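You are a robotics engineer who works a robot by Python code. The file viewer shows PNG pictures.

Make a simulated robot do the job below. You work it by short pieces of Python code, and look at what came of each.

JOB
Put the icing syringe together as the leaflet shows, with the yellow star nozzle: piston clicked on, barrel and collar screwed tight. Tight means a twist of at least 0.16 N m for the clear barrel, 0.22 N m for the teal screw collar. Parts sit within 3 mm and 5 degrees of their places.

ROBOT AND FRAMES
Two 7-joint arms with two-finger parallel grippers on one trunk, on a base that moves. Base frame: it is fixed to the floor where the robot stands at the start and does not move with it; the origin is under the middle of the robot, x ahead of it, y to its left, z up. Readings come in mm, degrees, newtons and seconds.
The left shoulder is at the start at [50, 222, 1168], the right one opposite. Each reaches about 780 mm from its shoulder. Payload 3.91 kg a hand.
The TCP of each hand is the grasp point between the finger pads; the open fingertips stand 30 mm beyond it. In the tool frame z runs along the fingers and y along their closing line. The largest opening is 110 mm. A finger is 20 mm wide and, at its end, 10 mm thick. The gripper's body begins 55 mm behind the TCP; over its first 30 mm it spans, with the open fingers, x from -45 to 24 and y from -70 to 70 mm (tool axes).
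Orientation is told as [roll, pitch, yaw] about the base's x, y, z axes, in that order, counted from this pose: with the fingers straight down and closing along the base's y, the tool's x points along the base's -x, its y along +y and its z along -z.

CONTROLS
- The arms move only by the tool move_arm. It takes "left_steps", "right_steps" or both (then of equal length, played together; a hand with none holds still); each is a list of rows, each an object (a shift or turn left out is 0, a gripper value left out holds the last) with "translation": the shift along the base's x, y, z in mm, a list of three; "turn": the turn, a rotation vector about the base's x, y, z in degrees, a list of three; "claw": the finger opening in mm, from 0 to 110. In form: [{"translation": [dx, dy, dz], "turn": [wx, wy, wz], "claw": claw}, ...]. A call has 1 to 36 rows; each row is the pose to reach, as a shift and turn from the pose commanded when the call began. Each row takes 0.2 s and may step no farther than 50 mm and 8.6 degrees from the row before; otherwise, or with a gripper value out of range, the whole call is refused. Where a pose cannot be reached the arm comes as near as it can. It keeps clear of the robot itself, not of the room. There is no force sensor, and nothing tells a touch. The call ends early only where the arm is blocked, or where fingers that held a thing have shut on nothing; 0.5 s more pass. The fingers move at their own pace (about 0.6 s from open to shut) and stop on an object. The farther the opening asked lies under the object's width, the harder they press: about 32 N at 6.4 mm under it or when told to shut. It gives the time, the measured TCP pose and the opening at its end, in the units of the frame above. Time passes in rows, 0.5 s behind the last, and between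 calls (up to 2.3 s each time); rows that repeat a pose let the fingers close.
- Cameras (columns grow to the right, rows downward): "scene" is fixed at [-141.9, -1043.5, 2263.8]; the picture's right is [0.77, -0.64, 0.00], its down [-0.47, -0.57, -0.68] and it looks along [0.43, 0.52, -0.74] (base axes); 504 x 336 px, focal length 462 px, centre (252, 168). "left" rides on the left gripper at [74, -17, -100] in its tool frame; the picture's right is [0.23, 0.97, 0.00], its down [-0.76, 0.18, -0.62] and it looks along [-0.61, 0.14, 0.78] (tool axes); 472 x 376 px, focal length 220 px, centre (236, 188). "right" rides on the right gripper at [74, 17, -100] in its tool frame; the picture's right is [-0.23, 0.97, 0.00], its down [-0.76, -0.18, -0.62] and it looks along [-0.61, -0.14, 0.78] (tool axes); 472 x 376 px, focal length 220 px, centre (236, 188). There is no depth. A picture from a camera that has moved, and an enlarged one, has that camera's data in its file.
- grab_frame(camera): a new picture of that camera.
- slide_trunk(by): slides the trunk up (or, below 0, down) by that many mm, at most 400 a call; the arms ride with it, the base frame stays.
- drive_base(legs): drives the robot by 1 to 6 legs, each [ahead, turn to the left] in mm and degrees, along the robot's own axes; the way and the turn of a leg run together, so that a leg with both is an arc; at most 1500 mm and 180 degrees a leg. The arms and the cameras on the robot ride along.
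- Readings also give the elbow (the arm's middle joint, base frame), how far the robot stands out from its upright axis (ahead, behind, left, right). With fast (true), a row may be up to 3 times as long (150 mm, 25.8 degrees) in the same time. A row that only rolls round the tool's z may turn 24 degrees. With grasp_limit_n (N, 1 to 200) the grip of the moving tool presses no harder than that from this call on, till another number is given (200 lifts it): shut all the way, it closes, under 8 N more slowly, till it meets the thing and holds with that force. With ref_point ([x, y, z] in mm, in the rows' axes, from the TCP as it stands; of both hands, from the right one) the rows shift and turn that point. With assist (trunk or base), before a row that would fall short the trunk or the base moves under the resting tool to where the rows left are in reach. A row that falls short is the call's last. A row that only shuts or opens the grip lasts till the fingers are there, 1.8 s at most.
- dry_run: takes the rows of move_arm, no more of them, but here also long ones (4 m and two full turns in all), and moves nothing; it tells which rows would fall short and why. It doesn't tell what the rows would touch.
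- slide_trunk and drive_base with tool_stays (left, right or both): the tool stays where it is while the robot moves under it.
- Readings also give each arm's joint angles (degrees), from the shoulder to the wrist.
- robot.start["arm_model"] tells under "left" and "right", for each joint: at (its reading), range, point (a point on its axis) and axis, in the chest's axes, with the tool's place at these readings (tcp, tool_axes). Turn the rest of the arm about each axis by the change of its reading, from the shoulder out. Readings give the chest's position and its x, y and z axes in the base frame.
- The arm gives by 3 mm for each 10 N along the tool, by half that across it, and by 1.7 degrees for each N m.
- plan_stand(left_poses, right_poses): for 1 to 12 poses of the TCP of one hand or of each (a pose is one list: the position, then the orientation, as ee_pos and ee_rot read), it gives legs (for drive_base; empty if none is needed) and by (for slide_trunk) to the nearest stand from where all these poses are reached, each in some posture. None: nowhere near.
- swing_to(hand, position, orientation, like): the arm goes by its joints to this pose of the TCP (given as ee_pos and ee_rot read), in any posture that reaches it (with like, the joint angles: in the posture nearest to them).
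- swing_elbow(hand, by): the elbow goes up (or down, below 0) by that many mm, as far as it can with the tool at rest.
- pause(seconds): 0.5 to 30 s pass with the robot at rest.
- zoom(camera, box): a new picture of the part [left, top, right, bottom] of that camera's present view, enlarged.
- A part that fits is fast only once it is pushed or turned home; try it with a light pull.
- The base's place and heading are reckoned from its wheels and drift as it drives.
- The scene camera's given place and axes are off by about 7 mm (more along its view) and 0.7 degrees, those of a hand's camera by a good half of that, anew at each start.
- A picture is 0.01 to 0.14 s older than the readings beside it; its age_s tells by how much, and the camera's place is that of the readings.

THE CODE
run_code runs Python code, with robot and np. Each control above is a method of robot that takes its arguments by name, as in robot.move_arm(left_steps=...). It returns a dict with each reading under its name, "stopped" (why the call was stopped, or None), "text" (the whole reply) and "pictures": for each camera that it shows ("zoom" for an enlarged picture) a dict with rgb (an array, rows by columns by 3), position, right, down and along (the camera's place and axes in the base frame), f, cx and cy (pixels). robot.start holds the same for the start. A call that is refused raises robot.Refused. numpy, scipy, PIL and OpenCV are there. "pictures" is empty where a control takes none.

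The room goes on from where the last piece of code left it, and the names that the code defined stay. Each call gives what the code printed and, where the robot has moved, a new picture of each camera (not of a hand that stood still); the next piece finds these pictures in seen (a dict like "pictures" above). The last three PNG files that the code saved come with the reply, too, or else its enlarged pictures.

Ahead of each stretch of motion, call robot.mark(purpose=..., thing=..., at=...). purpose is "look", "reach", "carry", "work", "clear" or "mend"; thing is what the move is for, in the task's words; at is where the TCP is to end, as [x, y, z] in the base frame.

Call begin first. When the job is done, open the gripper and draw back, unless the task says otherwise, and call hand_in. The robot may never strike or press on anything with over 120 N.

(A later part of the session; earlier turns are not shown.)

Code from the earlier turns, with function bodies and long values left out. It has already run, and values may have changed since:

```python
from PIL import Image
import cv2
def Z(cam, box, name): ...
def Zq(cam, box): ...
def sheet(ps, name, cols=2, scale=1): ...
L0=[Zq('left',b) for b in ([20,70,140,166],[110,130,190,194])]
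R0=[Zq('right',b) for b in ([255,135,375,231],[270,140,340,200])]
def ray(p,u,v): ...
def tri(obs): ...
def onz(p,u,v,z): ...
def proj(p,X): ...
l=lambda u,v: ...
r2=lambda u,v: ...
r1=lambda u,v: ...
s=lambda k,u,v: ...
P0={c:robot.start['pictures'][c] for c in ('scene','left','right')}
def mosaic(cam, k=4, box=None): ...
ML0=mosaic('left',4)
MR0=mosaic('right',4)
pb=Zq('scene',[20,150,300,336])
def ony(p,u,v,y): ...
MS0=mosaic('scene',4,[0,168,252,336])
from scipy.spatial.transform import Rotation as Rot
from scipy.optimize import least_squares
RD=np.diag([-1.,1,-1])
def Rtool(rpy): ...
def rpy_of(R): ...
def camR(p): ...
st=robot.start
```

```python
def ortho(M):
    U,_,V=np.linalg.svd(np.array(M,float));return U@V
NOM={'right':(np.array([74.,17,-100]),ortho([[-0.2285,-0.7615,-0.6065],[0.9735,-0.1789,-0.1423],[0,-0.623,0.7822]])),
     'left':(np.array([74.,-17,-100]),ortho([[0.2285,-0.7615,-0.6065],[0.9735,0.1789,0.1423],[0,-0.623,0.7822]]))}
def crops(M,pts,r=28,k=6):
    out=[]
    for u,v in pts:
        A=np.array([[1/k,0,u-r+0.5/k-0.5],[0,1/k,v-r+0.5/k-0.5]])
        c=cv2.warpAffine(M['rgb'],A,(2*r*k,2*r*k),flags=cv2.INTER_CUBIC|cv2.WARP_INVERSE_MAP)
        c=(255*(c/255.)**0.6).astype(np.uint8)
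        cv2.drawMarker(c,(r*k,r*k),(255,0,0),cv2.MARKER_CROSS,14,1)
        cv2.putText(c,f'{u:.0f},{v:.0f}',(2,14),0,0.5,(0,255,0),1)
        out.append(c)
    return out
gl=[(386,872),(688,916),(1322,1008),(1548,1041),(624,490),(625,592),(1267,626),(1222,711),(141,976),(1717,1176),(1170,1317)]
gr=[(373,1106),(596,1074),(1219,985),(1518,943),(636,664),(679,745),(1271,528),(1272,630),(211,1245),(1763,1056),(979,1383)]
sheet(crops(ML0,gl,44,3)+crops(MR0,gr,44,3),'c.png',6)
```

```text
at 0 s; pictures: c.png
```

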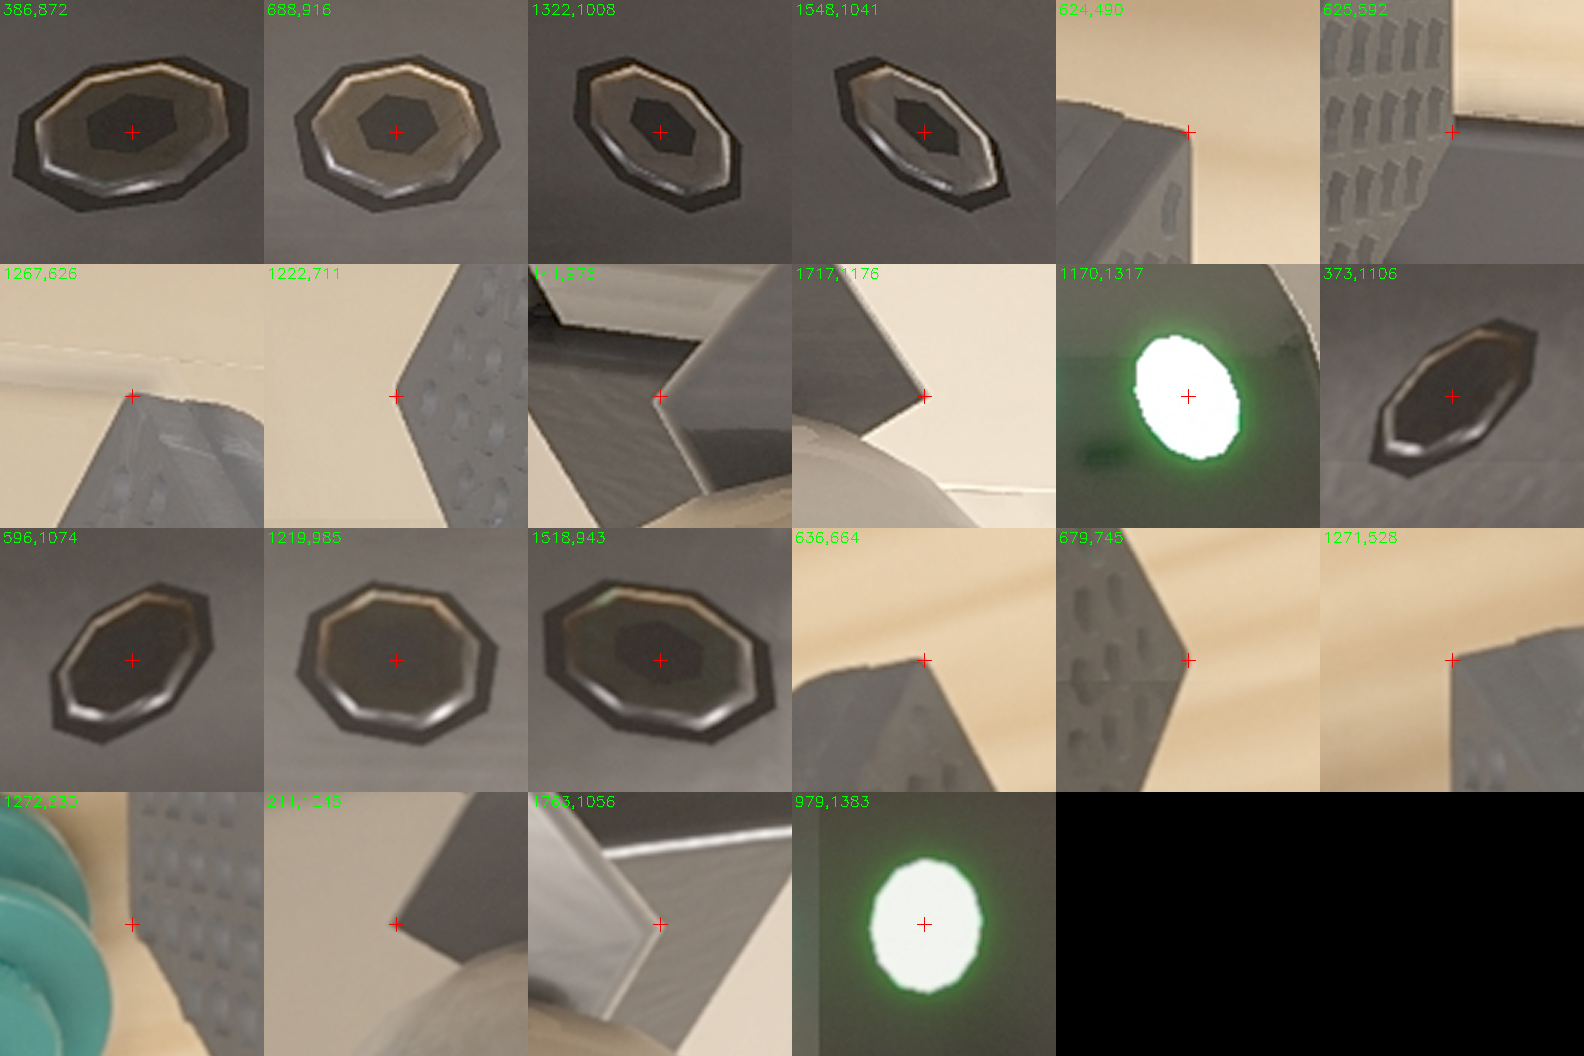

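```python
gl=np.array([(385.5,872.5),(688.3,916.3),(1321.3,1008.3),(1547.6,1041.3),(624.7,490),(625,594),(1266.5,624.5),(1221.7,711),(138.5,977.5),(1717.5,1176),(1169.7,1317.3)])
gr=np.array([(373.3,1106.3),(596,1074.8),(1219.3,985.7),(1517.7,943.3),(636,662.5),(679.3,745),(1270.3,527.7),(1270.7,631),(210,1245),(1763,1057),(979.5,1383.3)])
def he(h,d): return NOM[h][0]+d[:3], NOM[h][1]@Rot.from_rotvec(np.radians(d[3:6])).as_matrix()
def pj(t,R,X,f,cx,cy):
    Y=(np.asarray(X,float)-t)@R; return np.stack([cx+f*Y[...,0]/Y[...,2],cy+f*Y[...,1]/Y[...,2]],-1)
def gpts(g):
    sx,sz,s1,s2,fx1,fx2,fz,fy,rx,ry,rz,lx,ly,lz=g
    return np.array([(sx,-s2,sz),(sx,-s1,sz),(sx,s1,sz),(sx,s2,sz),(fx1,-fy,fz),(fx2,-fy,fz),(fx1,fy,fz),(fx2,fy,fz),(rx,-ry,rz),(rx,ry,rz),(lx,ly,lz)])
g0=np.array([24,-60,25,50,10,-10,30,55,24,62,-70,30,10,-90.])
def gres(dl,dr,g):
    X=gpts(g)
    return np.r_[(pj(*he('left',dl),X,878.2,944,752)-gl).ravel()/0.8,(pj(*he('right',dr),X,878.2,944,752)-gr).ravel()/0.8,
      dl[:3]/3,dl[3:]/0.4,dr[:3]/3,dr[3:]/0.4,(g[4]+g[5])/0.3,(g[6]-30)/0.4,(g[7]-55)/0.3]
so=least_squares(lambda x:gres(x[:6],x[6:12],x[12:]),np.r_[np.zeros(12),g0])
print(so.x[:6],so.x[6:12],so.x[12:],sep='\n');print(so.fun);print(np.sqrt(np.diag(np.linalg.inv(so.jac.T@so.jac))))
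DL,DR,G=so.x[:6],so.x[6:12],so.x[12:]
def fix(p,h,d):
    Rn=camR(p); Rt=Rn@NOM[h][1].T
    t,R=he(h,d); q=dict(p); Rc=Rt@R
    q['position']=np.array(p['position'])+Rt@d[:3]; q['right'],q['down'],q['along']=Rc.T
    return q
a=fix(L0[0],'left',DL); b=fix(R0[1],'right',DR)
print(tri([(a,110/1.7,498/1.7),(b,1293/1.7-472,1212/1.7-376)]),tri([(a,355/1.7,339/1.7),(b,1184/1.7-472,963/1.7-376)]))
a=fix(ML0,'left',DL); b=fix(MR0,'right',DR)
print(tri([(a,96,545),(b,1014,772)]),tri([(a,866,607),(b,1597,608)]),tri([(a,1090,16),(b,1798,103)]))
```

```text
[-0.32 -0.6  -3.97 -0.13 -0.28  0.27]
[ 4.56  0.23 -1.93  0.33  0.09  0.13]
[ 22.41 -62.28  24.72  45.1    9.53  -9.55  30.1   54.79  21.7   54.27 -72.05  23.84   6.33 -85.85]
[-0.02 -0.72  0.1  -0.24  0.09  0.19  0.08  0.21  0.22 -0.33 -0.23  1.15  0.06 -0.18 -0.4  -0.68  0.05  0.31 -0.18  0.17  0.    0.09 -0.   -0.    0.32 -0.24
  0.31  0.38 -0.15  0.43 -0.82  0.37  0.41  0.87 -0.08  0.54  0.18 -1.72 -0.33 -0.53  0.02 -0.01 -0.02 -0.08 -0.11 -0.2  -1.32 -0.33 -0.7   0.68  1.52  0.08
 -0.64  0.83  0.22  0.32 -0.07  0.26 -0.69]
[0.72 0.24 0.84 0.25 0.09 0.05 0.72 0.24 0.84 0.25 0.09 0.05 0.56 0.66 0.21 0.37 0.17 0.17 0.39 0.28 0.56 0.39 0.67 0.71 0.08 0.72]
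(array([ 546.9,  -17. , 1004.6]), [0.3, 0.3]) (array([547.2, -17.2, 922.4]), [0.5, 0.5])
(array([ 624. , -142.9,  877.7]), [0.9, 0.9]) (array([575.9, 213.9, 880.9]), [0.5, 0.5]) (array([340.1, 250.2, 872.4]), [0.3, 0.3])
at 0 s; pictures: none, as the robot has not moved
```

```python
def circ(c,r,a=None,ax=None):
    if a is None: a=np.linspace(0,360,121)
    a=np.radians(a); P=np.stack([r*np.cos(a),r*np.sin(a),0*a],1)
    if ax is not None:
        ax=np.array(ax,float)/np.linalg.norm(ax); P=P@Rot.from_rotvec(np.cross([0,0,1],ax)).as_matrix().T
    return P+np.array(c,float)
COL=[(255,0,0),(255,255,0),(0,0,255),(255,0,255),(0,255,0),(255,128,0),(0,255,255),(255,255,255)]
def crop(p,box,k=1):
    q=dict(p); x0,y0,x1,y1=[int(v) for v in box]; x0=max(x0,0);y0=max(y0,0)
    im=p['rgb'][y0:y1,x0:x1]
    q['rgb']=cv2.resize(im,None,fx=k,fy=k,interpolation=cv2.INTER_CUBIC) if k!=1 else im.copy()
    q['f']=p['f']*k;q['cx']=(p['cx']-x0)*k;q['cy']=(p['cy']-y0)*k; return q
def over(p,cs,gamma=1):
    im=np.ascontiguousarray((255*(p['rgb']/255.)**gamma).astype(np.uint8))
    for i,C in enumerate(cs):
        for u,v in proj(p,C):
            if abs(u)<1e4 and abs(v)<1e4: cv2.circle(im,(int(round((u-.5)*16)),int(round((v-.5)*16))),14,COL[i%8],-1,cv2.LINE_AA,4)
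    return im
A0=crop(fix(L0[0],'left',DL),[30,40,400,330],3); B0=crop(fix(R0[1],'right',DR),[70,15,340,365],3)
from scipy import ndimage as ndi
def tealedge(p):
    im=cv2.GaussianBlur(p['rgb'].astype(np.float32),(0,0),1.5); m=((im[...,1]-im[...,0])>5).astype(np.uint8)
    cs,_=cv2.findContours(m,cv2.RETR_EXTERNAL,cv2.CHAIN_APPROX_NONE); return max(cs,key=len)[:,0,:][::8]+0.5
ea,eb=tealedge(A0),tealedge(B0)
def rays(p,e):
    d=np.outer((e[:,0]-p['cx'])/p['f'],p['right'])+np.outer((e[:,1]-p['cy'])/p['f'],p['down'])+np.array(p['along'])
    return np.array(p['position'],float),d/np.linalg.norm(d,axis=1)[:,None]
def sil(p,e,c,prof):
    o,d=rays(p,e); out=[]
    for z,r in prof:
        X=o+d*((z-o[2])/d[:,2])[:,None]; out.append(np.hypot(X[:,0]-c[0],X[:,1]-c[1])-r)
    return np.min(out,0)
def pprof(x): return [(z,x[0]) for z in np.linspace(x[1],x[2],5)]+[(z,x[3]) for z in np.linspace(x[4],x[5],5)]
f=lambda x:np.r_[sil(A0,ea,x[:2],pprof(x[4:])),sil(B0,eb,x[2:4],pprof(x[4:])),(x[:2]-x[2:4])*1]
so=least_squares(f,[547,-17,547,-17,36,877,883,33,905,910],loss='cauchy',f_scale=0.3);print(so.x,np.median(abs(so.fun)))
x=so.x
def pl(c): return [circ([*c,z],r) for z,r in [(x[5],x[4]),(x[6],x[4]),(x[8],x[7]),(x[9],x[7]),(922.4,19),(922.4,6),(996,6),(1004.6,3)]]
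sheet([over(A0,pl(x[:2])),over(B0,pl(x[2:4]))],'o.png',2,0.85)
```

```text
[546.21 -16.87 546.09 -16.87  36.84 874.37 879.92  32.88 902.02 908.96] 0.08308852244844189
at 0 s; pictures: o.png
```

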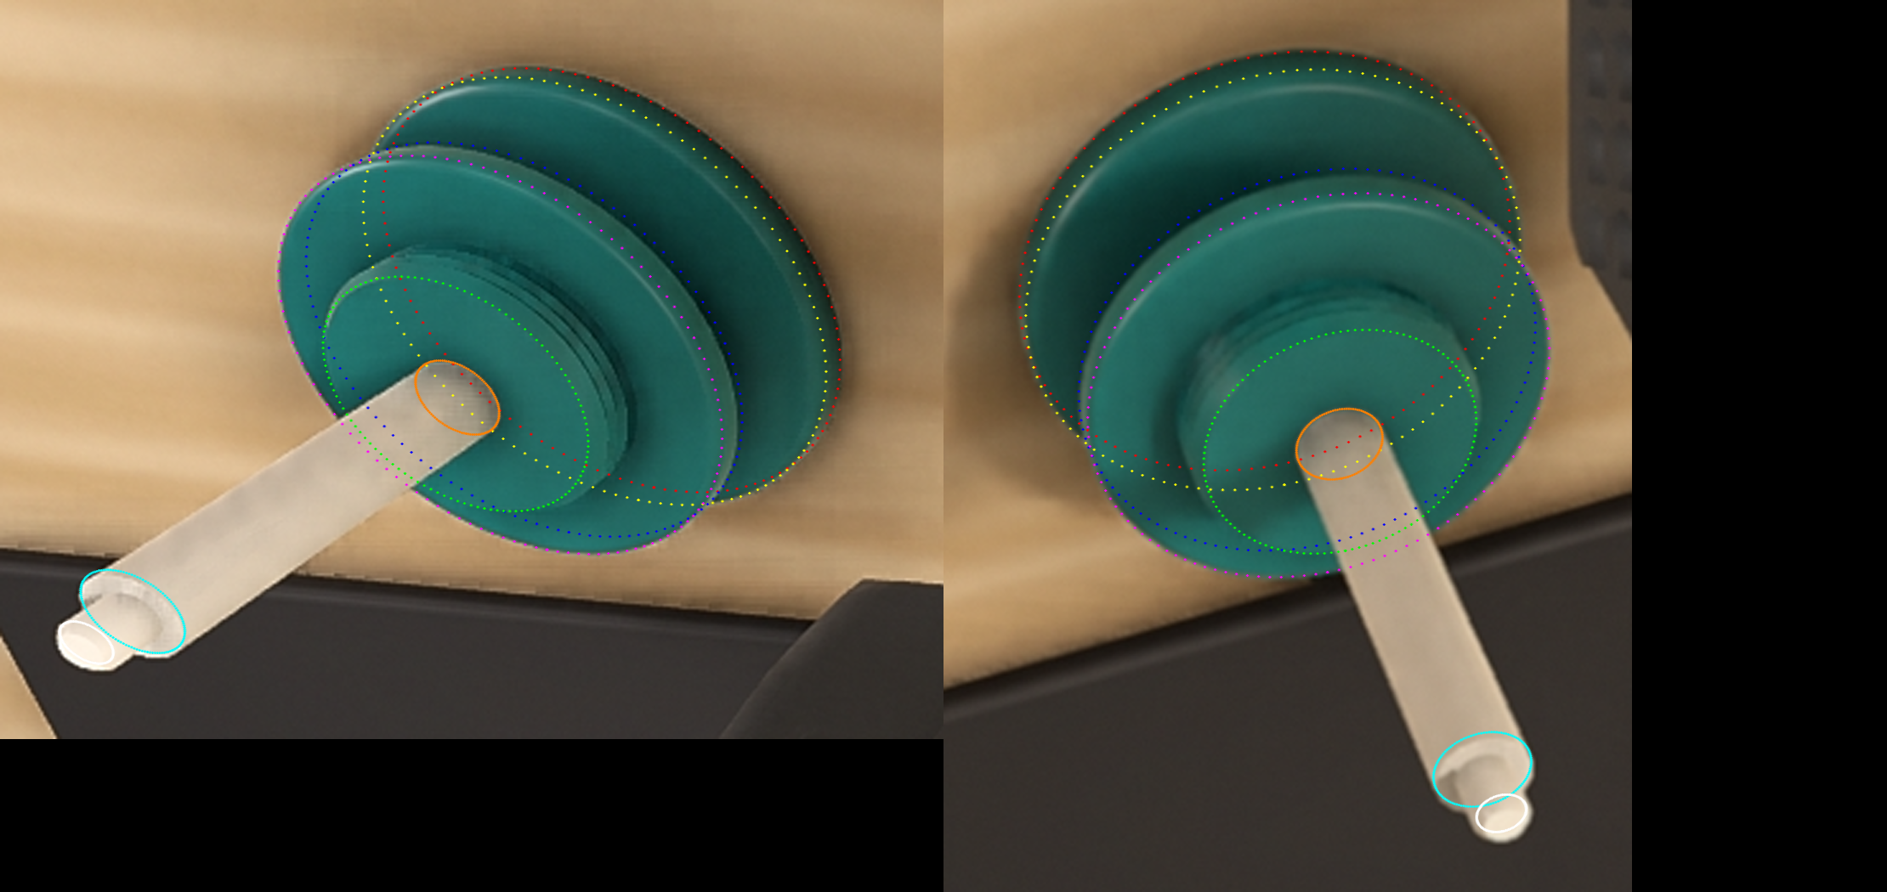

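```python
MS0=mosaic('scene',8,[135,90,324,216]); Image.fromarray(MS0['rgb']).save('ms0.png'); print(MS0['f'],MS0['cx'],MS0['cy'],MS0['rgb'].shape)
```

```text
3692.6 936.0 624.0 (1008, 1512, 3)
at 0 s; pictures: ms0.png
```

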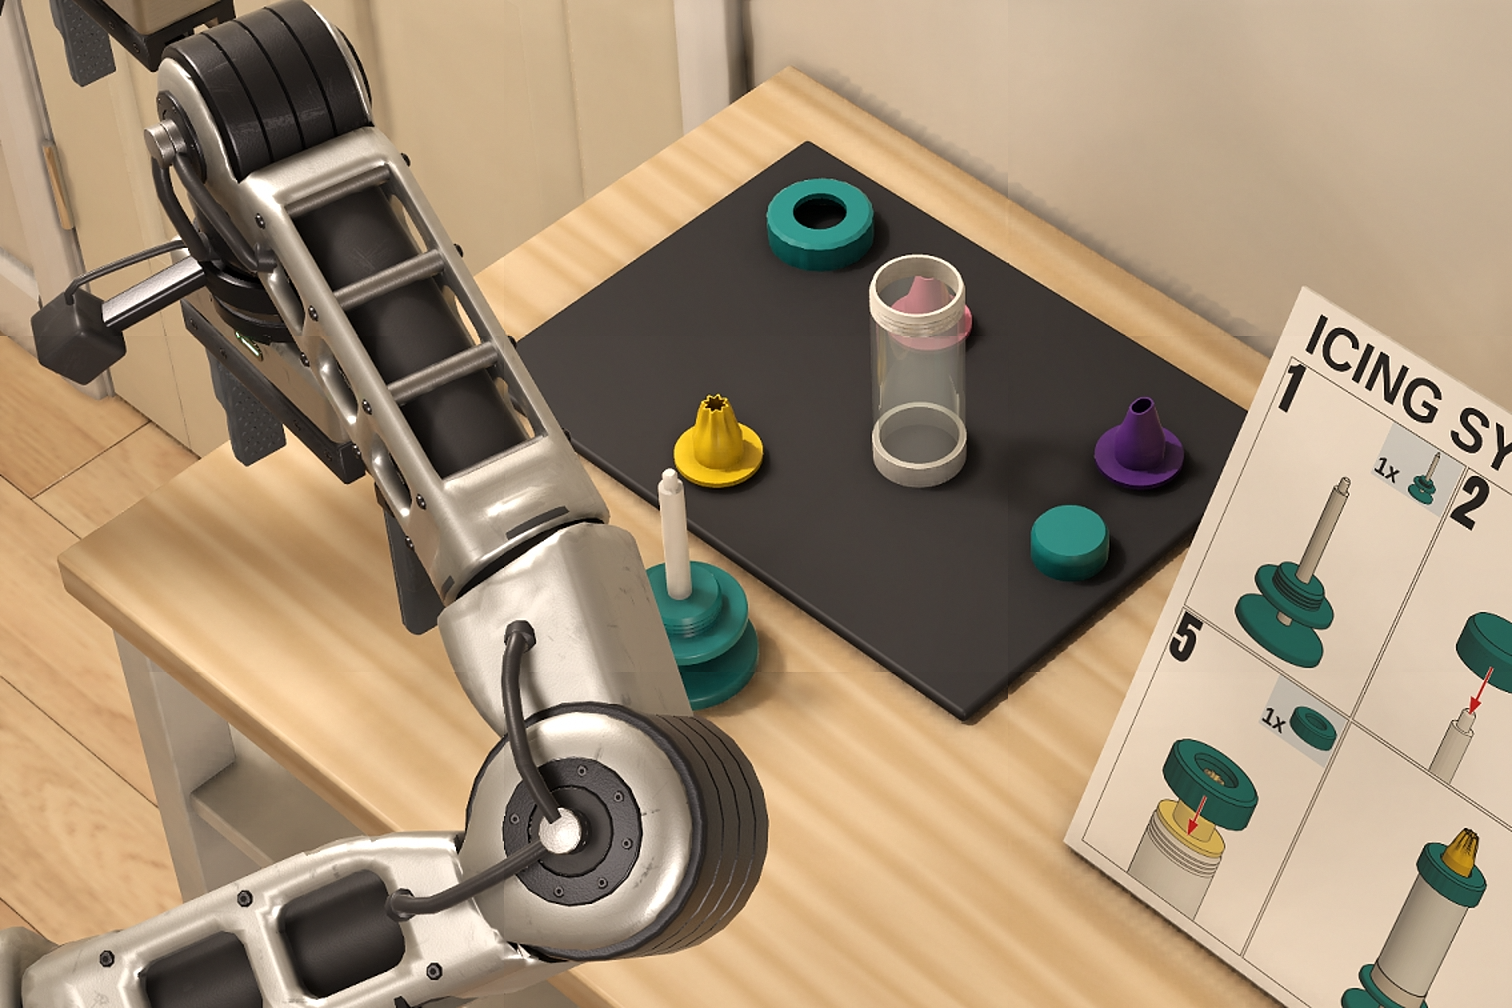

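```python
def fixs(p,d):
    q=dict(p);R=camR(p)@Rot.from_rotvec(np.radians(d[3:6])).as_matrix();q['position']=np.array(p['position'])+d[:3];q['right'],q['down'],q['along']=R.T;return q
Xs=np.array([(546.2,-16.9,1006),(546.2,-16.9,922.4),(624.5,-142,878),(340.1,250.2,873)]);us=np.array([(670,473),(679,591),(964,715),(59,556)])
rr=fix(R0[0],'right',DR)
def f(x):
    q=fixs(MS0,x)
    return np.r_[(proj(q,Xs)-us).ravel()/np.repeat([1.5,1.5,3,4],2),x[:3]/8,x[3:6]/0.7,(proj(q,x[6:9])-(1070,529))/2,(proj(rr,x[6:9])-r1(149,1224)[1:])/2,(proj(q,x[9:12])-(919.5,435))/2,(proj(rr,x[9:12])-r1(393,1161)[1:])/2]
so=least_squares(f,np.r_[np.zeros(6),740,-90,900,730,20,900]);print(so.x,so.fun);DS=so.x[:6]
Sq=fixs(MS0,DS); ZM=878.5
def vert(p,xy,u,v):
    o,d=ray(p,u,v);t=((np.array(xy)-o[:2])@d[:2])/(d[:2]@d[:2]);return (o+d*t)
pis=so.x[6:9];bar=so.x[9:12]
print('barrel top',vert(Sq,bar[:2],918,286))
noz=onz(Sq,718,452,ZM+7);print('noz',noz,vert(Sq,noz[:2],715,403))
col=onz(Sq,820,210,ZM+20);print('col',col)
print('pink',onz(Sq,929,318,ZM+7),'purple',onz(Sq,1139,453,ZM+7),'leaf',onz(Sq,1064,843,873.5),'back',onz(Sq,790,67,873.5),onz(Sq,1265,352,873.5))
cs=[circ(pis,18),circ([*pis[:2],ZM],19.5),circ(bar,24),circ([*bar[:2],ZM],24),circ(vert(Sq,bar[:2],918,286),22.5),circ(noz,22.5),circ(noz,12.5),circ(vert(Sq,noz[:2],715,403),7),circ(col,28),circ([*col[:2],ZM],28.5),circ(col,14)]
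Image.fromarray(over(crop(Sq,[640,160,1200,720],2.5),cs)).save('o.png')
```

```text
[ -1.39  -3.83   4.86  -0.63  -0.16   0.54 736.06 -93.88 896.76 724.51  11.86 892.42] [-0.37 -0.44  0.64 -0.36  0.31  0.51 -0.89  0.3  -0.17 -0.48  0.61 -0.9  -0.24  0.78 -0.1   0.56  0.46  0.67 -0.01  0.06  0.05  0.06]
barrel top [724.9   11.54 998.76]
noz [640.47  76.65 885.5 ] [640.74  76.46 921.62]
col [791.91 177.9  898.5 ]
pink [790.49  82.55 885.5 ] purple [807.78 -68.04 885.5 ] leaf [ 611.23 -231.07  873.5 ] back [874.64 309.43 873.5 ] [919.7  -47.18 873.5 ]
at 0 s; pictures: o.png
```

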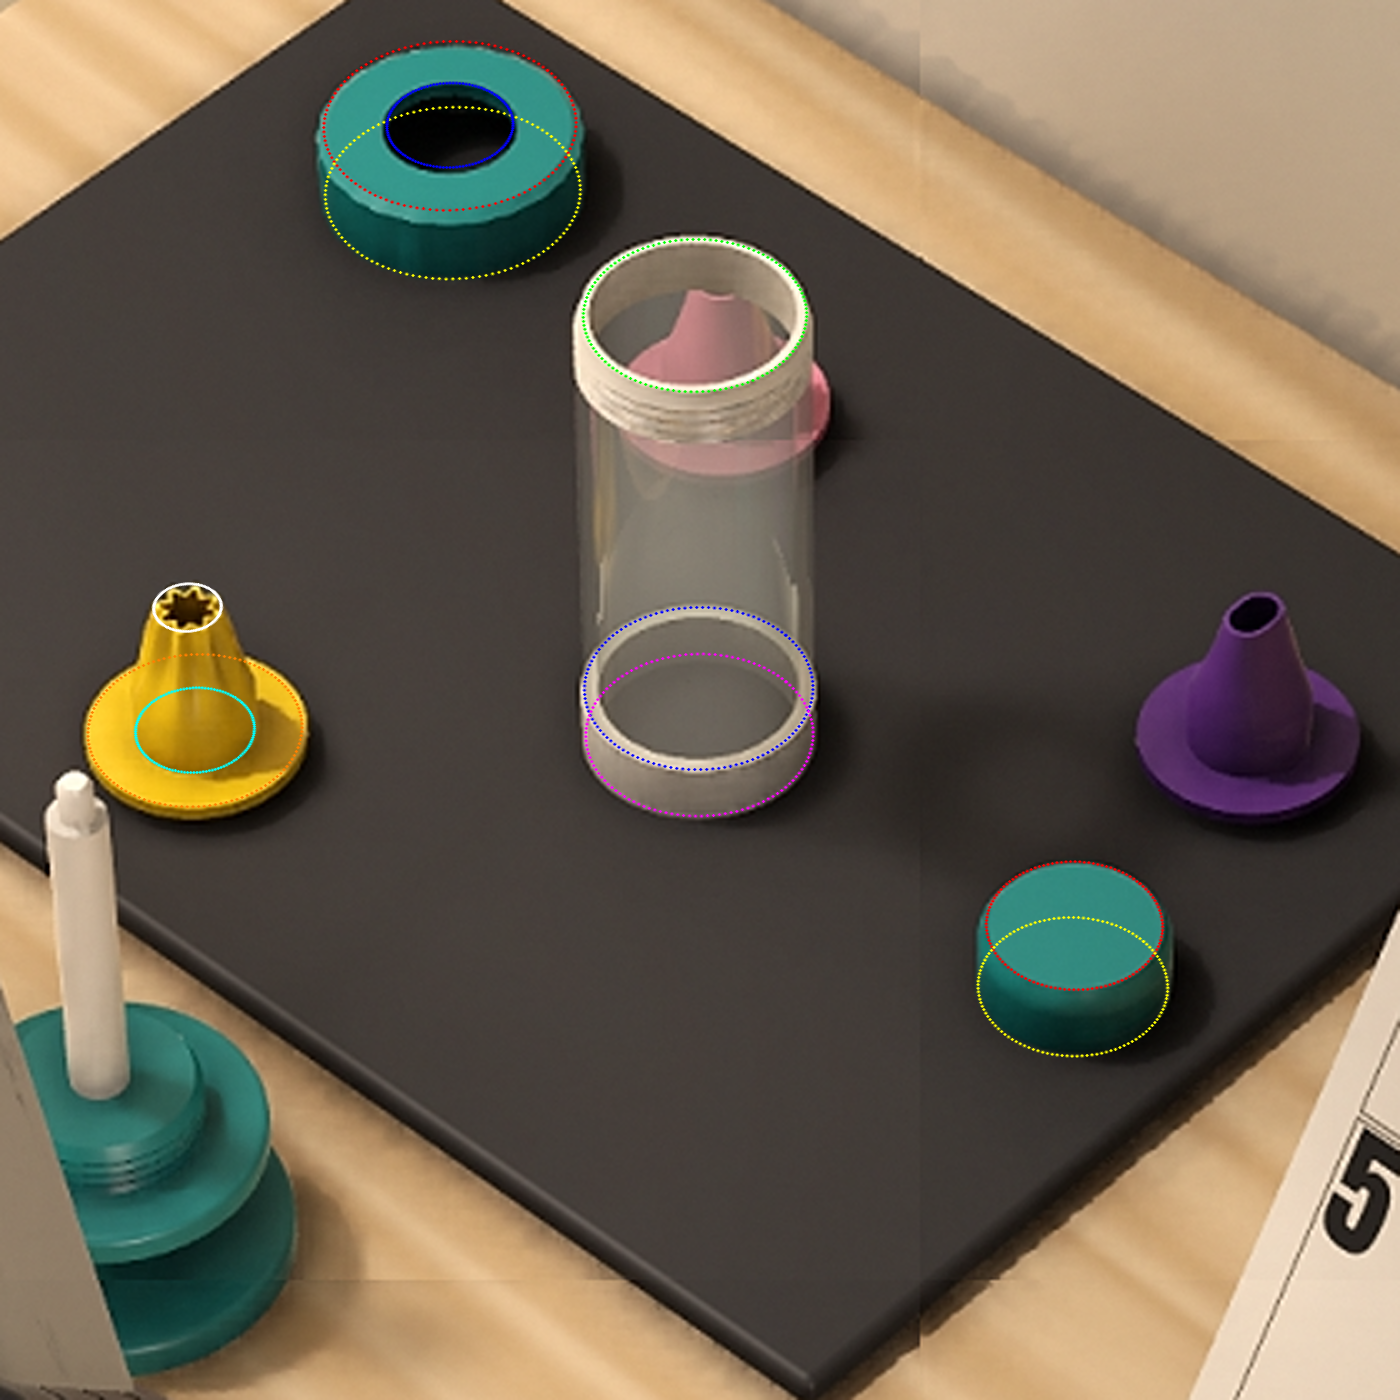

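```python
robot.mark(purpose='reach',thing='piston',at=[736,-94,913])
r=robot.drive_base(legs=[[110,-42]]);print(r['text'])
```

```text
time_s: 2.8
left_ee_pos: [574.2, -152.7, 1157.1]
left_ee_rot: [-0.1, 0.0, -40.7]
left_grip_width: 109.9
left_joint angles: [101.9, 45.5, -72.0, 96.0, -77.8, 115.2, -125.4]
left_elbow: [580.4, 106.0, 1219.8]
right_ee_pos: [267.9, -337.3, 1236.3]
right_ee_rot: [0.0, 0.0, -40.7]
right_grip_width: 109.9
right_joint angles: [117.5, 33.8, -69.8, 105.4, -55.3, 115.2, -96.2]
right_elbow: [69.4, -500.5, 1295.1]
trunk travel left (down, up): [-410.0, 72.0]
robot x, y, heading: [100.0, -42.9, -40.7]
stands out: [480.0, 293.0, 491.0, 438.0]
chest position: [101.6, -38.9, 1168.3]
chest axes: [[0.7576, -0.6527, 0.0], [0.6527, 0.7576, -0.0001], [0.0, 0.0001, 1.0]]
at 3 s; pictures: scene, right, left
```

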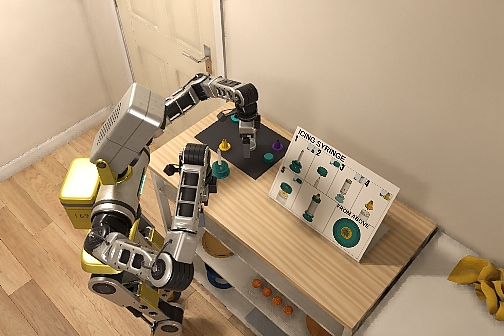

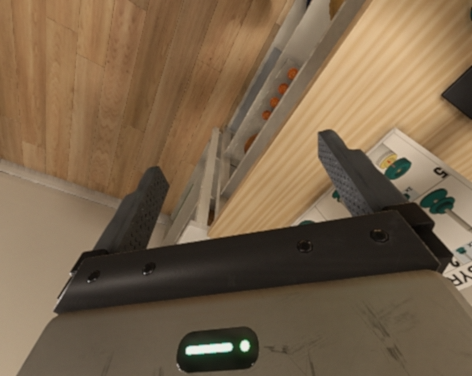

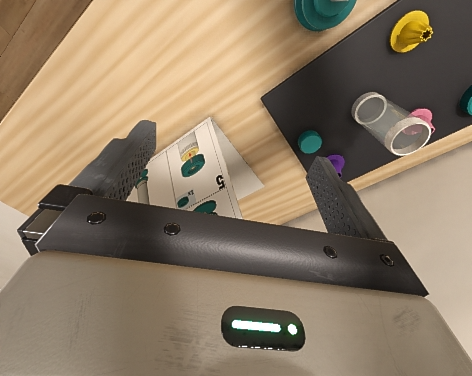

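```python
r1_=r
ML1=fix(mosaic('left',4,[236,0,472,188]),'left',DL)
def model(off=(0,0)):
    o=np.array([*off,0.])
    return [circ(np.array(c)+o,r) for c,r in [((736.06,-93.88,896.7),18),((736.06,-93.88,878.5),20),((724.6,11.8,892.4),24.5),((724.6,11.8,998.6),23.3),((640.5,76.6,885.5),23),((640.5,76.6,921.6),7),((546.2,-16.9,909),33),((546.2,-16.9,880),36.8)]]
Image.fromarray(over(crop(ML1,[0,0,944,752],2),model())).save('o.png')
print(onz(ML1,(262-236)*4,98*4,878))
```

```text
[ 626.49 -132.09  878.  ]
at 3 s; pictures: o.png
```

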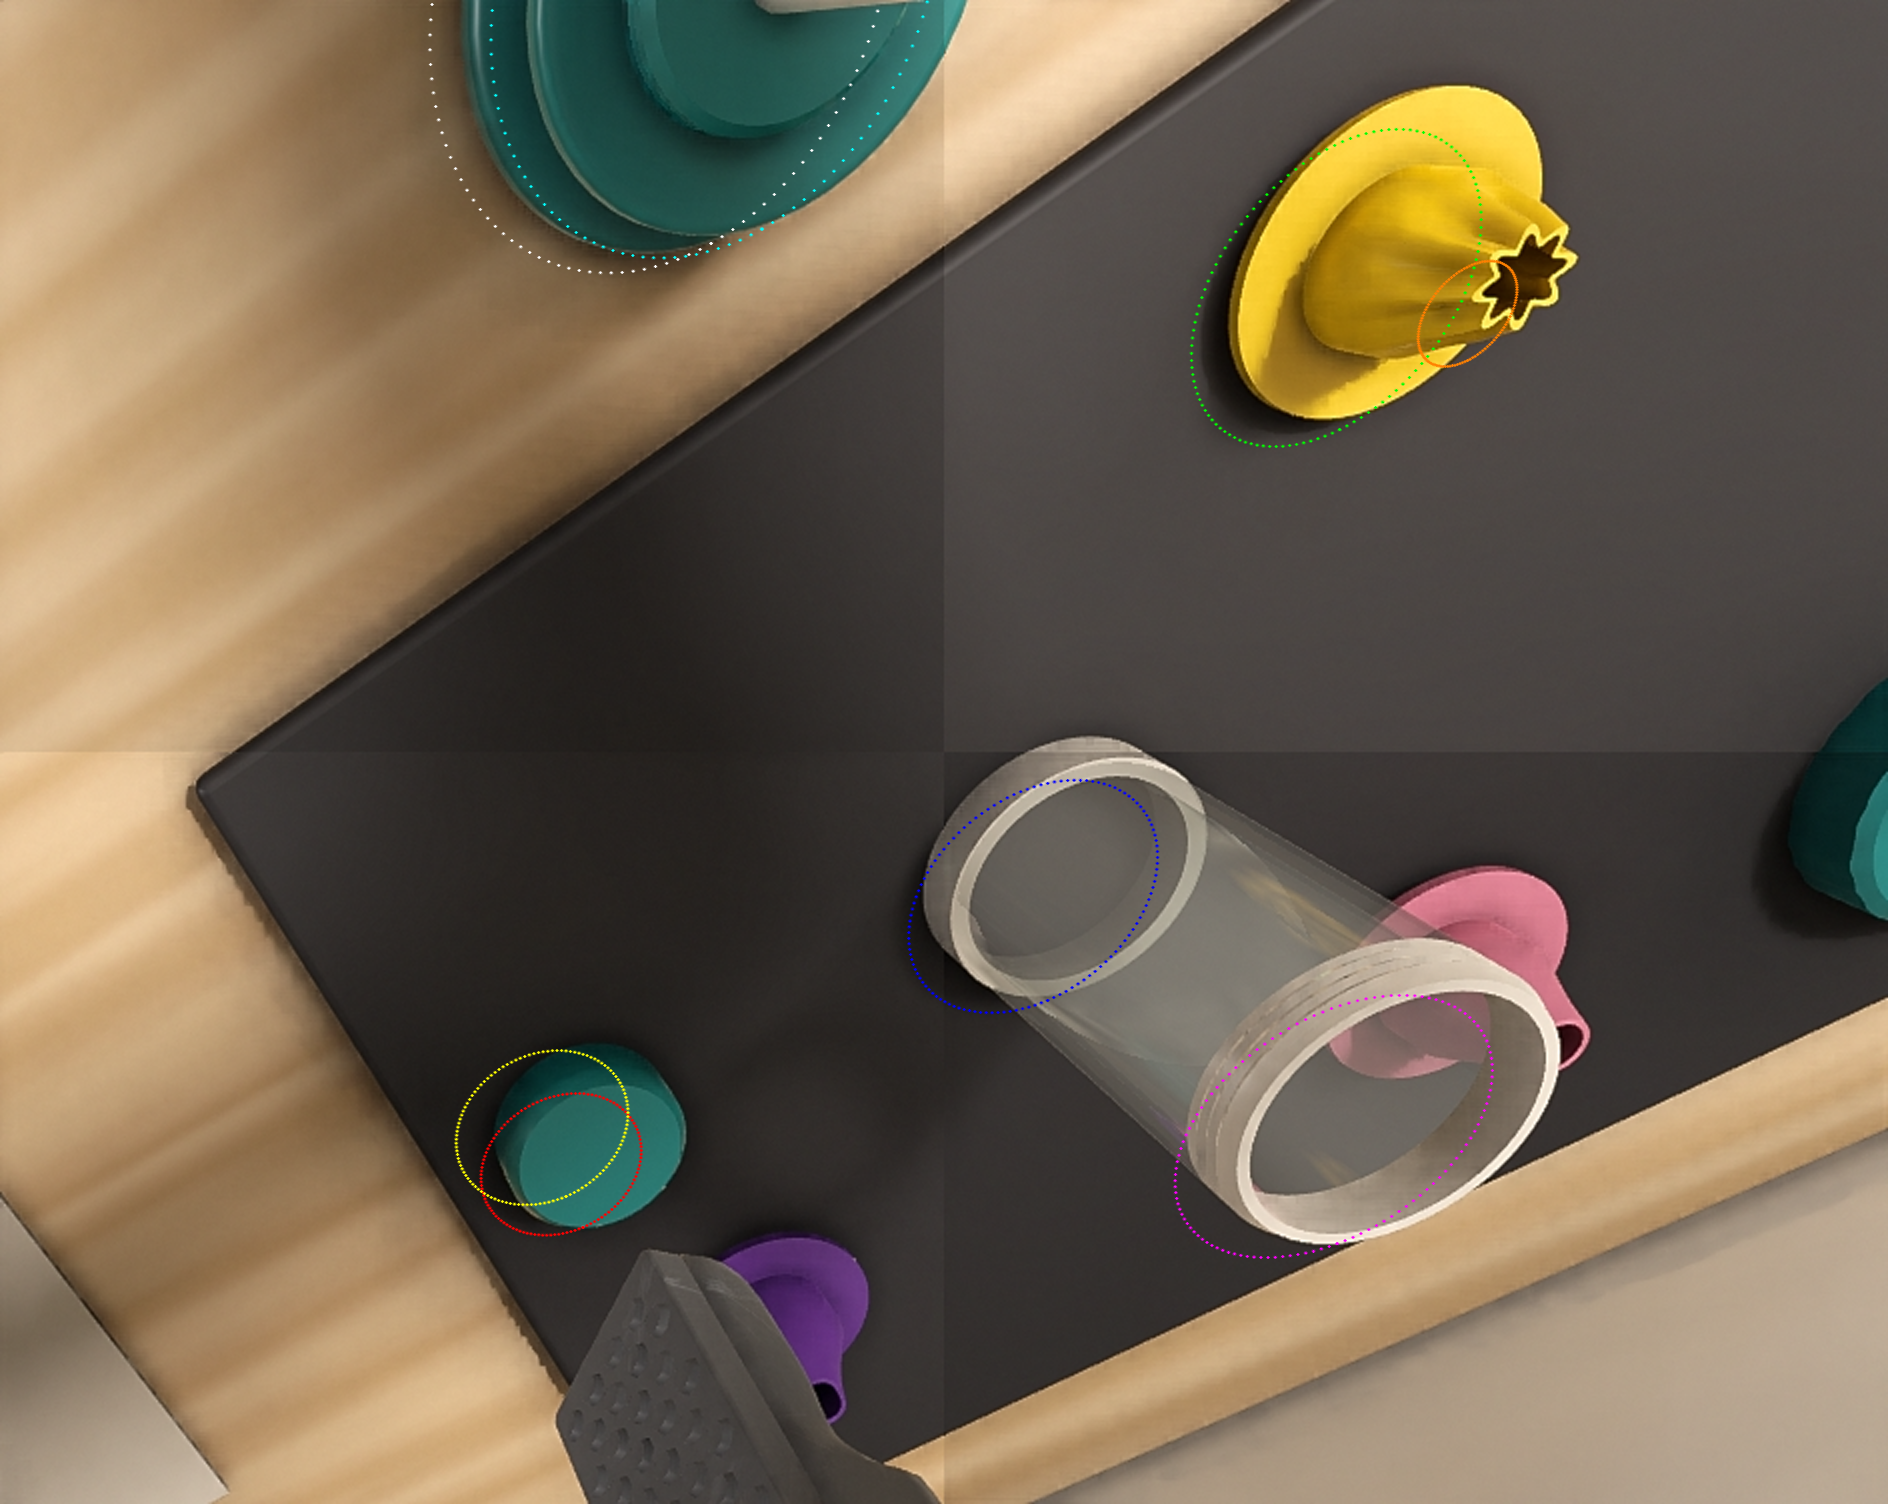

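```python
old=np.array([(736.06,-93.88,896.7),(724.6,11.8,892.4),(724.6,11.8,998.6),(640.5,76.6,921.6),(624.3,-142.5,878)])
px=np.array([(600,1159),(1078,877),(1396,1112),(1525,279),(200,786)])/2
new=np.array([onz(ML1,*u,o[2]) for u,o in zip(px,old)]);print(new-old)
def T2(x,P):
    P=np.asarray(P,float);return (P-[700,0,0])@Rot.from_euler('z',x[2],degrees=True).as_matrix().T+[700+x[0],x[1],0]
so=least_squares(lambda x:(T2(x,old)-new).ravel(),[0,0,0]);TX=so.x;print(TX,so.fun)
PL,PI,BA,NO,CO=[T2(TX,[*p,0])[:2] for p in[(546.2,-16.9),(736.06,-93.88),(724.6,11.8),(640.5,76.6),(791,177)]];print(PL,PI,BA,NO,CO)
def scn(p):
    q=fixs(p,DS);R=Rot.from_euler('z',TX[2],degrees=True).as_matrix();q['position']=T2(TX,q['position'])
    for k in('right','down','along'):q[k]=R@q[k]
    return q
# commanded poses
CMD={'left':[np.array(r1_['left_ee_pos'],float),Rtool([0,0,-40.7])],'right':[np.array(r1_['right_ee_pos'],float),Rtool([0,0,-40.7])]}
def Rdown(yaw): return Rtool([0,0,yaw])
def Rside(az,th):
    a,t=np.radians([az,th]);z=np.array([np.cos(a)*np.cos(t),np.sin(a)*np.cos(t),-np.sin(t)]);x=np.array([np.cos(a)*np.sin(t),np.sin(a)*np.sin(t),np.cos(t)])
    return np.stack([x,np.cross(z,x),z],1)
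def ease(n,a=0.25):
    t=(np.arange(n)+.5)/n;v=np.minimum(1,np.minimum(t,1-t)/a+0.15);return np.cumsum(v)/v.sum()
def path(pts,n,rnd=3,a=0.25):
    P=np.array(pts,float)
    for _ in range(rnd):
        if len(P)>2:
            Q=[P[0]]
            for i in range(len(P)-1):
                if i>0:Q.append(.75*P[i]+.25*P[i+1])
                if i<len(P)-2:Q.append(.25*P[i]+.75*P[i+1])
            P=np.array(Q+[P[-1]])
    s=np.r_[0,np.cumsum(np.linalg.norm(np.diff(P,axis=0),axis=1)+1e-9)];e=ease(n,a)*s[-1]
    return np.stack([np.interp(e,s,P[:,k]) for k in range(3)],1)
def rows(h,Ps,Rs=None,claws=None):
    p0,R0=CMD[h];out=[]
    for i,p in enumerate(Ps):
        d=dict(translation=[round(float(v),3) for v in p-p0])
        if Rs is not None:d['turn']=[round(float(v),4) for v in Rot.from_matrix(Rs[i]@R0.T).as_rotvec(degrees=True)]
        if claws is not None:
            c=claws if np.isscalar(claws) else claws[i]
            if c is not None:d['claw']=float(c)
        out.append(d)
    return out
def slerp(R0,R1,ts):
    w=Rot.from_matrix(R1@R0.T).as_rotvec();return [Rot.from_rotvec(w*t).as_matrix()@R0 for t in ts]
LOG=[]
def go(left=None,right=None,**kw):
    a={}
    if left:a['left_steps']=left
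    if right:a['right_steps']=right
    r=robot.move_arm(**a,**kw)
    for h,s_ in(('left',left),('right',right)):
        if s_:
            CMD[h]=[CMD[h][0]+np.array(s_[-1].get('translation',[0,0,0])),Rot.from_rotvec(s_[-1].get('turn',[0,0,0]),degrees=True).as_matrix()@CMD[h][1]]
    for h in('left','right'):
        print(h,'cmd',CMD[h][0],rpy_of(CMD[h][1]),'read',r[h+'_ee_pos'],r[h+'_ee_rot'],'grip',r[h+'_grip_width'],r[h+'_joint angles'])
    print('stopped',r['stopped'],'chest',r['chest position'],'t',r['time_s'])
    if r['stopped'] or 'short' in r['text']:print(r['text'])
    LOG.append((dict(CMD),{k:v for k,v in r.items() if k!='pictures'}));return r
AM=robot.start['arm_model']
def fk(h,q,cp,ca):
    m=AM[h];R=np.eye(3);t=np.zeros(3);pts=[]
    for i in range(7):
        p=np.array(m['point'][i]);pts.append(R@p+t);Ri=Rot.from_rotvec(np.array(m['axis'][i])*np.radians(q[i]-m['at'][i])).as_matrix()
        t=t+R@(p-Ri@p);R=R@Ri
    C=np.array(ca).T
    return C@(R@np.array(m['tcp'])+t)+cp,C@R@np.array(m['tool_axes']).T,np.array(pts)@C.T+cp
print(fk('left',r1_['left_joint angles'],r1_['chest position'],r1_['chest axes'])[0])
RH=Rside(40,18); zr=RH[:,2]
HOLD=np.array([*PL,908.])-18*zr; STB=HOLD-75*zr+[0,0,30];print(HOLD,STB,rpy_of(RH))
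n=22
Rr=rows('right',path([CMD['right'][0],[380,-200,1100],STB],n),slerp(CMD['right'][1],RH,ease(n)),90)
Lr=rows('left',path([CMD['left'][0],[PI[0]-15,PI[1]-5,1110],[*PI,975]],n),slerp(CMD['left'][1],Rdown(-35),ease(n)),62)
print(Rr[-1]);print(robot.dry_run(left_steps=Lr,right_steps=Rr)['text'])
print(robot.dry_run(left_steps=Lr+rows('left',[np.array([*PI,912])],[Rdown(-35)]),right_steps=Rr+rows('right',[HOLD],[RH]))['text'])
```

```text
[[ 2.39  8.48  0.  ]
 [-0.83  9.3   0.  ]
 [ 0.84  9.55  0.  ]
 [-1.    8.11  0.  ]
 [ 1.78  8.77  0.  ]]
[0.3  8.96 0.71] [-0.93  0.94  0.    0.98 -0.03  0.   -0.69 -0.28  0.    0.35  0.11  0.    0.29 -0.73  0.  ]
[546.72  -9.85] [737.52 -84.46] [724.75  21.07] [639.85  84.82] [789.09 187.08]
[ 573.39 -152.93 1156.24]
[533.61 -20.85 913.56] [478.96 -66.7  966.74] [   0.   72. -140.]
{'translation': [211.064, 270.6, -269.561], 'turn': [80.6097, -0.4924, -84.5568], 'claw': 90.0}
every row is in reach
every row is in reach
at 3 s; pictures: scene
```

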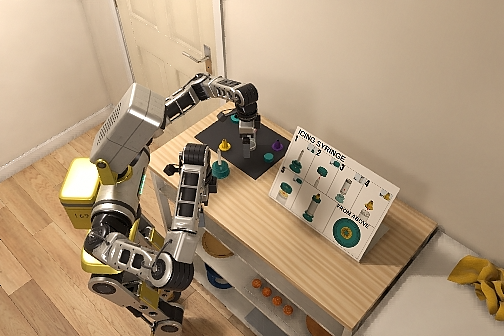

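```python
STB=HOLD-75*zr+[0,0,42]
print('leaflet top',ony(scn(MS0),1303,287,-205))
n=20
Rr=rows('right',path([CMD['right'][0],[380,-200,1100],STB],n),slerp(CMD['right'][1],RH,ease(n)),90)
Lr=rows('left',path([CMD['left'][0],[PI[0]-15,PI[1]-5,1110],[*PI,965]],n),slerp(CMD['left'][1],Rdown(-35),ease(n)),62)
robot.mark(purpose='reach',thing='piston',at=[*map(float,PI),913])
r=go(Lr,Rr)
```

```text
leaflet top [ 765.91 -205.   1134.27]
left cmd [737.52 -84.46 965.  ] [  0.   0. -35.] read [740.8, -84.5, 964.0] [-0.2, 0.2, -35.0] grip 62.3 [91.2, 55.5, -94.8, 74.5, -88.2, 86.7, -155.3]
right cmd [478.96 -66.7  978.74] [  -0.   72. -140.] read [476.9, -68.0, 978.2] [0.5, 72.2, -139.4] grip 90.1 [52.4, 7.3, -83.8, 109.3, -152.5, 33.4, 27.6]
stopped None chest [101.6, -39.1, 1168.5] t 7.2
at 7 s; pictures: scene, right, left
```

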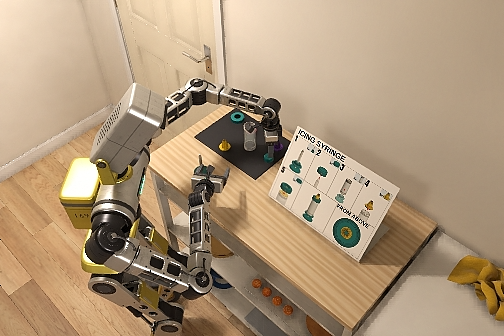

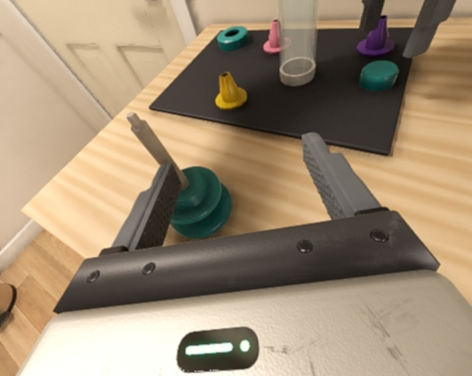

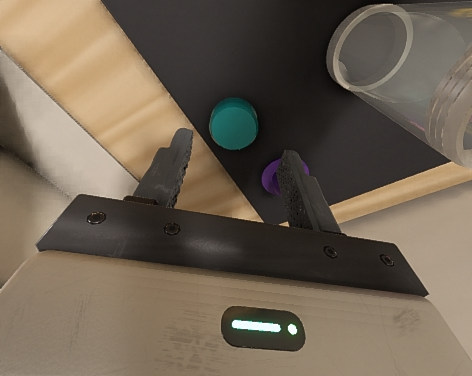

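```python
print(r['text'])
MR2=fix(mosaic('right',3),'right',DR); print({k:v for k,v in MR2.items() if k!='rgb'})
def model2():
    return [circ(c,r) for c,r in [((*PI,896.7),18),((*PI,878.5),20),((*BA,892.4),24.5),((*BA,998.6),23.3),((*NO,885.5),23),((*NO,921.6),7),((*PL,909),33),((*PL,880),36.8),((*PL,997),6),((*CO,898),29)]]
Image.fromarray(over(MR2,model2())).save('o.png')
MS2=scn(mosaic('scene',8,[135,90,324,216])); Image.fromarray(over(MS2,model2())).save('o2.png')
```

```text
time_s: 7.2
left_ee_pos: [740.8, -84.5, 964.0]
left_ee_rot: [-0.2, 0.2, -35.0]
left_grip_width: 62.3
left_joint angles: [91.2, 55.5, -94.8, 74.5, -88.2, 86.7, -155.3]
left_elbow: [577.2, 153.8, 1169.6]
right_ee_pos: [476.9, -68.0, 978.2]
right_ee_rot: [0.5, 72.2, -139.4]
right_grip_width: 90.1
right_joint angles: [52.4, 7.3, -83.8, 109.3, -152.5, 33.4, 27.6]
right_elbow: [163.7, -407.5, 990.4]
left joints allow a turn about the tool's z of: [10.0, -320.0]
right joints allow a turn about the tool's z of: [100.0, -220.0]
trunk travel left (down, up): [-410.0, 72.0]
robot x, y, heading: [100.1, -43.0, -40.8]
stands out: [560.0, 293.0, 516.0, 297.0]
chest position: [101.6, -39.1, 1168.5]
chest axes: [[0.7575, -0.6529, 0.0], [0.6529, 0.7575, 0.0], [0.0, 0.0, 1.0]]
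Traceback (most recent call last):
  File "code18", line 2, in <module>
    MR2=fix(mosaic('right',3),'right',DR); print({k:v for k,v in MR2.items() if k!='rgb'})
            ~~~~~~^^^^^^^^^^^
  File "code5", line 20, in mosaic
    assert abs(p['cx']+i*W-out['cx'])<0.3 and abs(p['cy']+j*H-out['cy'])<0.3,(p['cx'],out['cx'],i)
           ^^^^^^^^^^^^^^^^^^^^^^^^^^^^^^^^^^^^^^^^^^^^^^^^^^^^^^^^^^^^^^^^^
AssertionError: (236.0, 708.2, 1)
at 7 s; pictures: 084_zoom.png, 085_zoom.png
```

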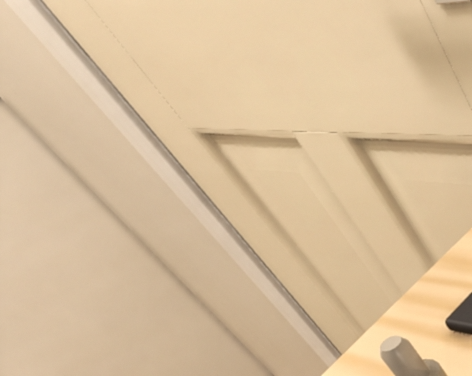

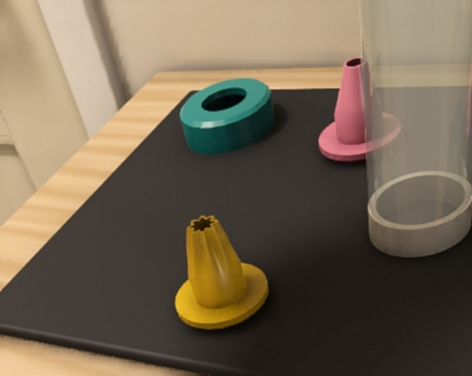

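```python
MR2=fix(mosaic('right',4,[0,0,472,282]),'right',DR); print({k:v for k,v in MR2.items() if k!='rgb'})
def model2():
    return [circ(c,r) for c,r in [((*PI,896.7),18),((*PI,878.5),20),((*BA,892.4),24.5),((*BA,998.6),23.3),((*NO,885.5),23),((*NO,921.6),7),((*PL,909),33),((*PL,880),36.8),((*PL,997),6),((*CO,898),29)]]
Image.fromarray(over(MR2,model2())).save('o.png')
MS2=scn(mosaic('scene',8,[135,90,324,216])); Image.fromarray(over(MS2,model2())).save('o2.png')
```

```text
{'position': array([ 431.69, -129.05, 1084.63]), 'right': array([ 0.57, -0.79, -0.21]), 'down': array([-0.74, -0.39, -0.54]), 'along': array([ 0.34,  0.47, -0.81]), 'f': 878.2, 'cx': 944.0, 'cy': 752.0, 'age_s': 0.124}
at 7 s; pictures: o.png, o2.png
```

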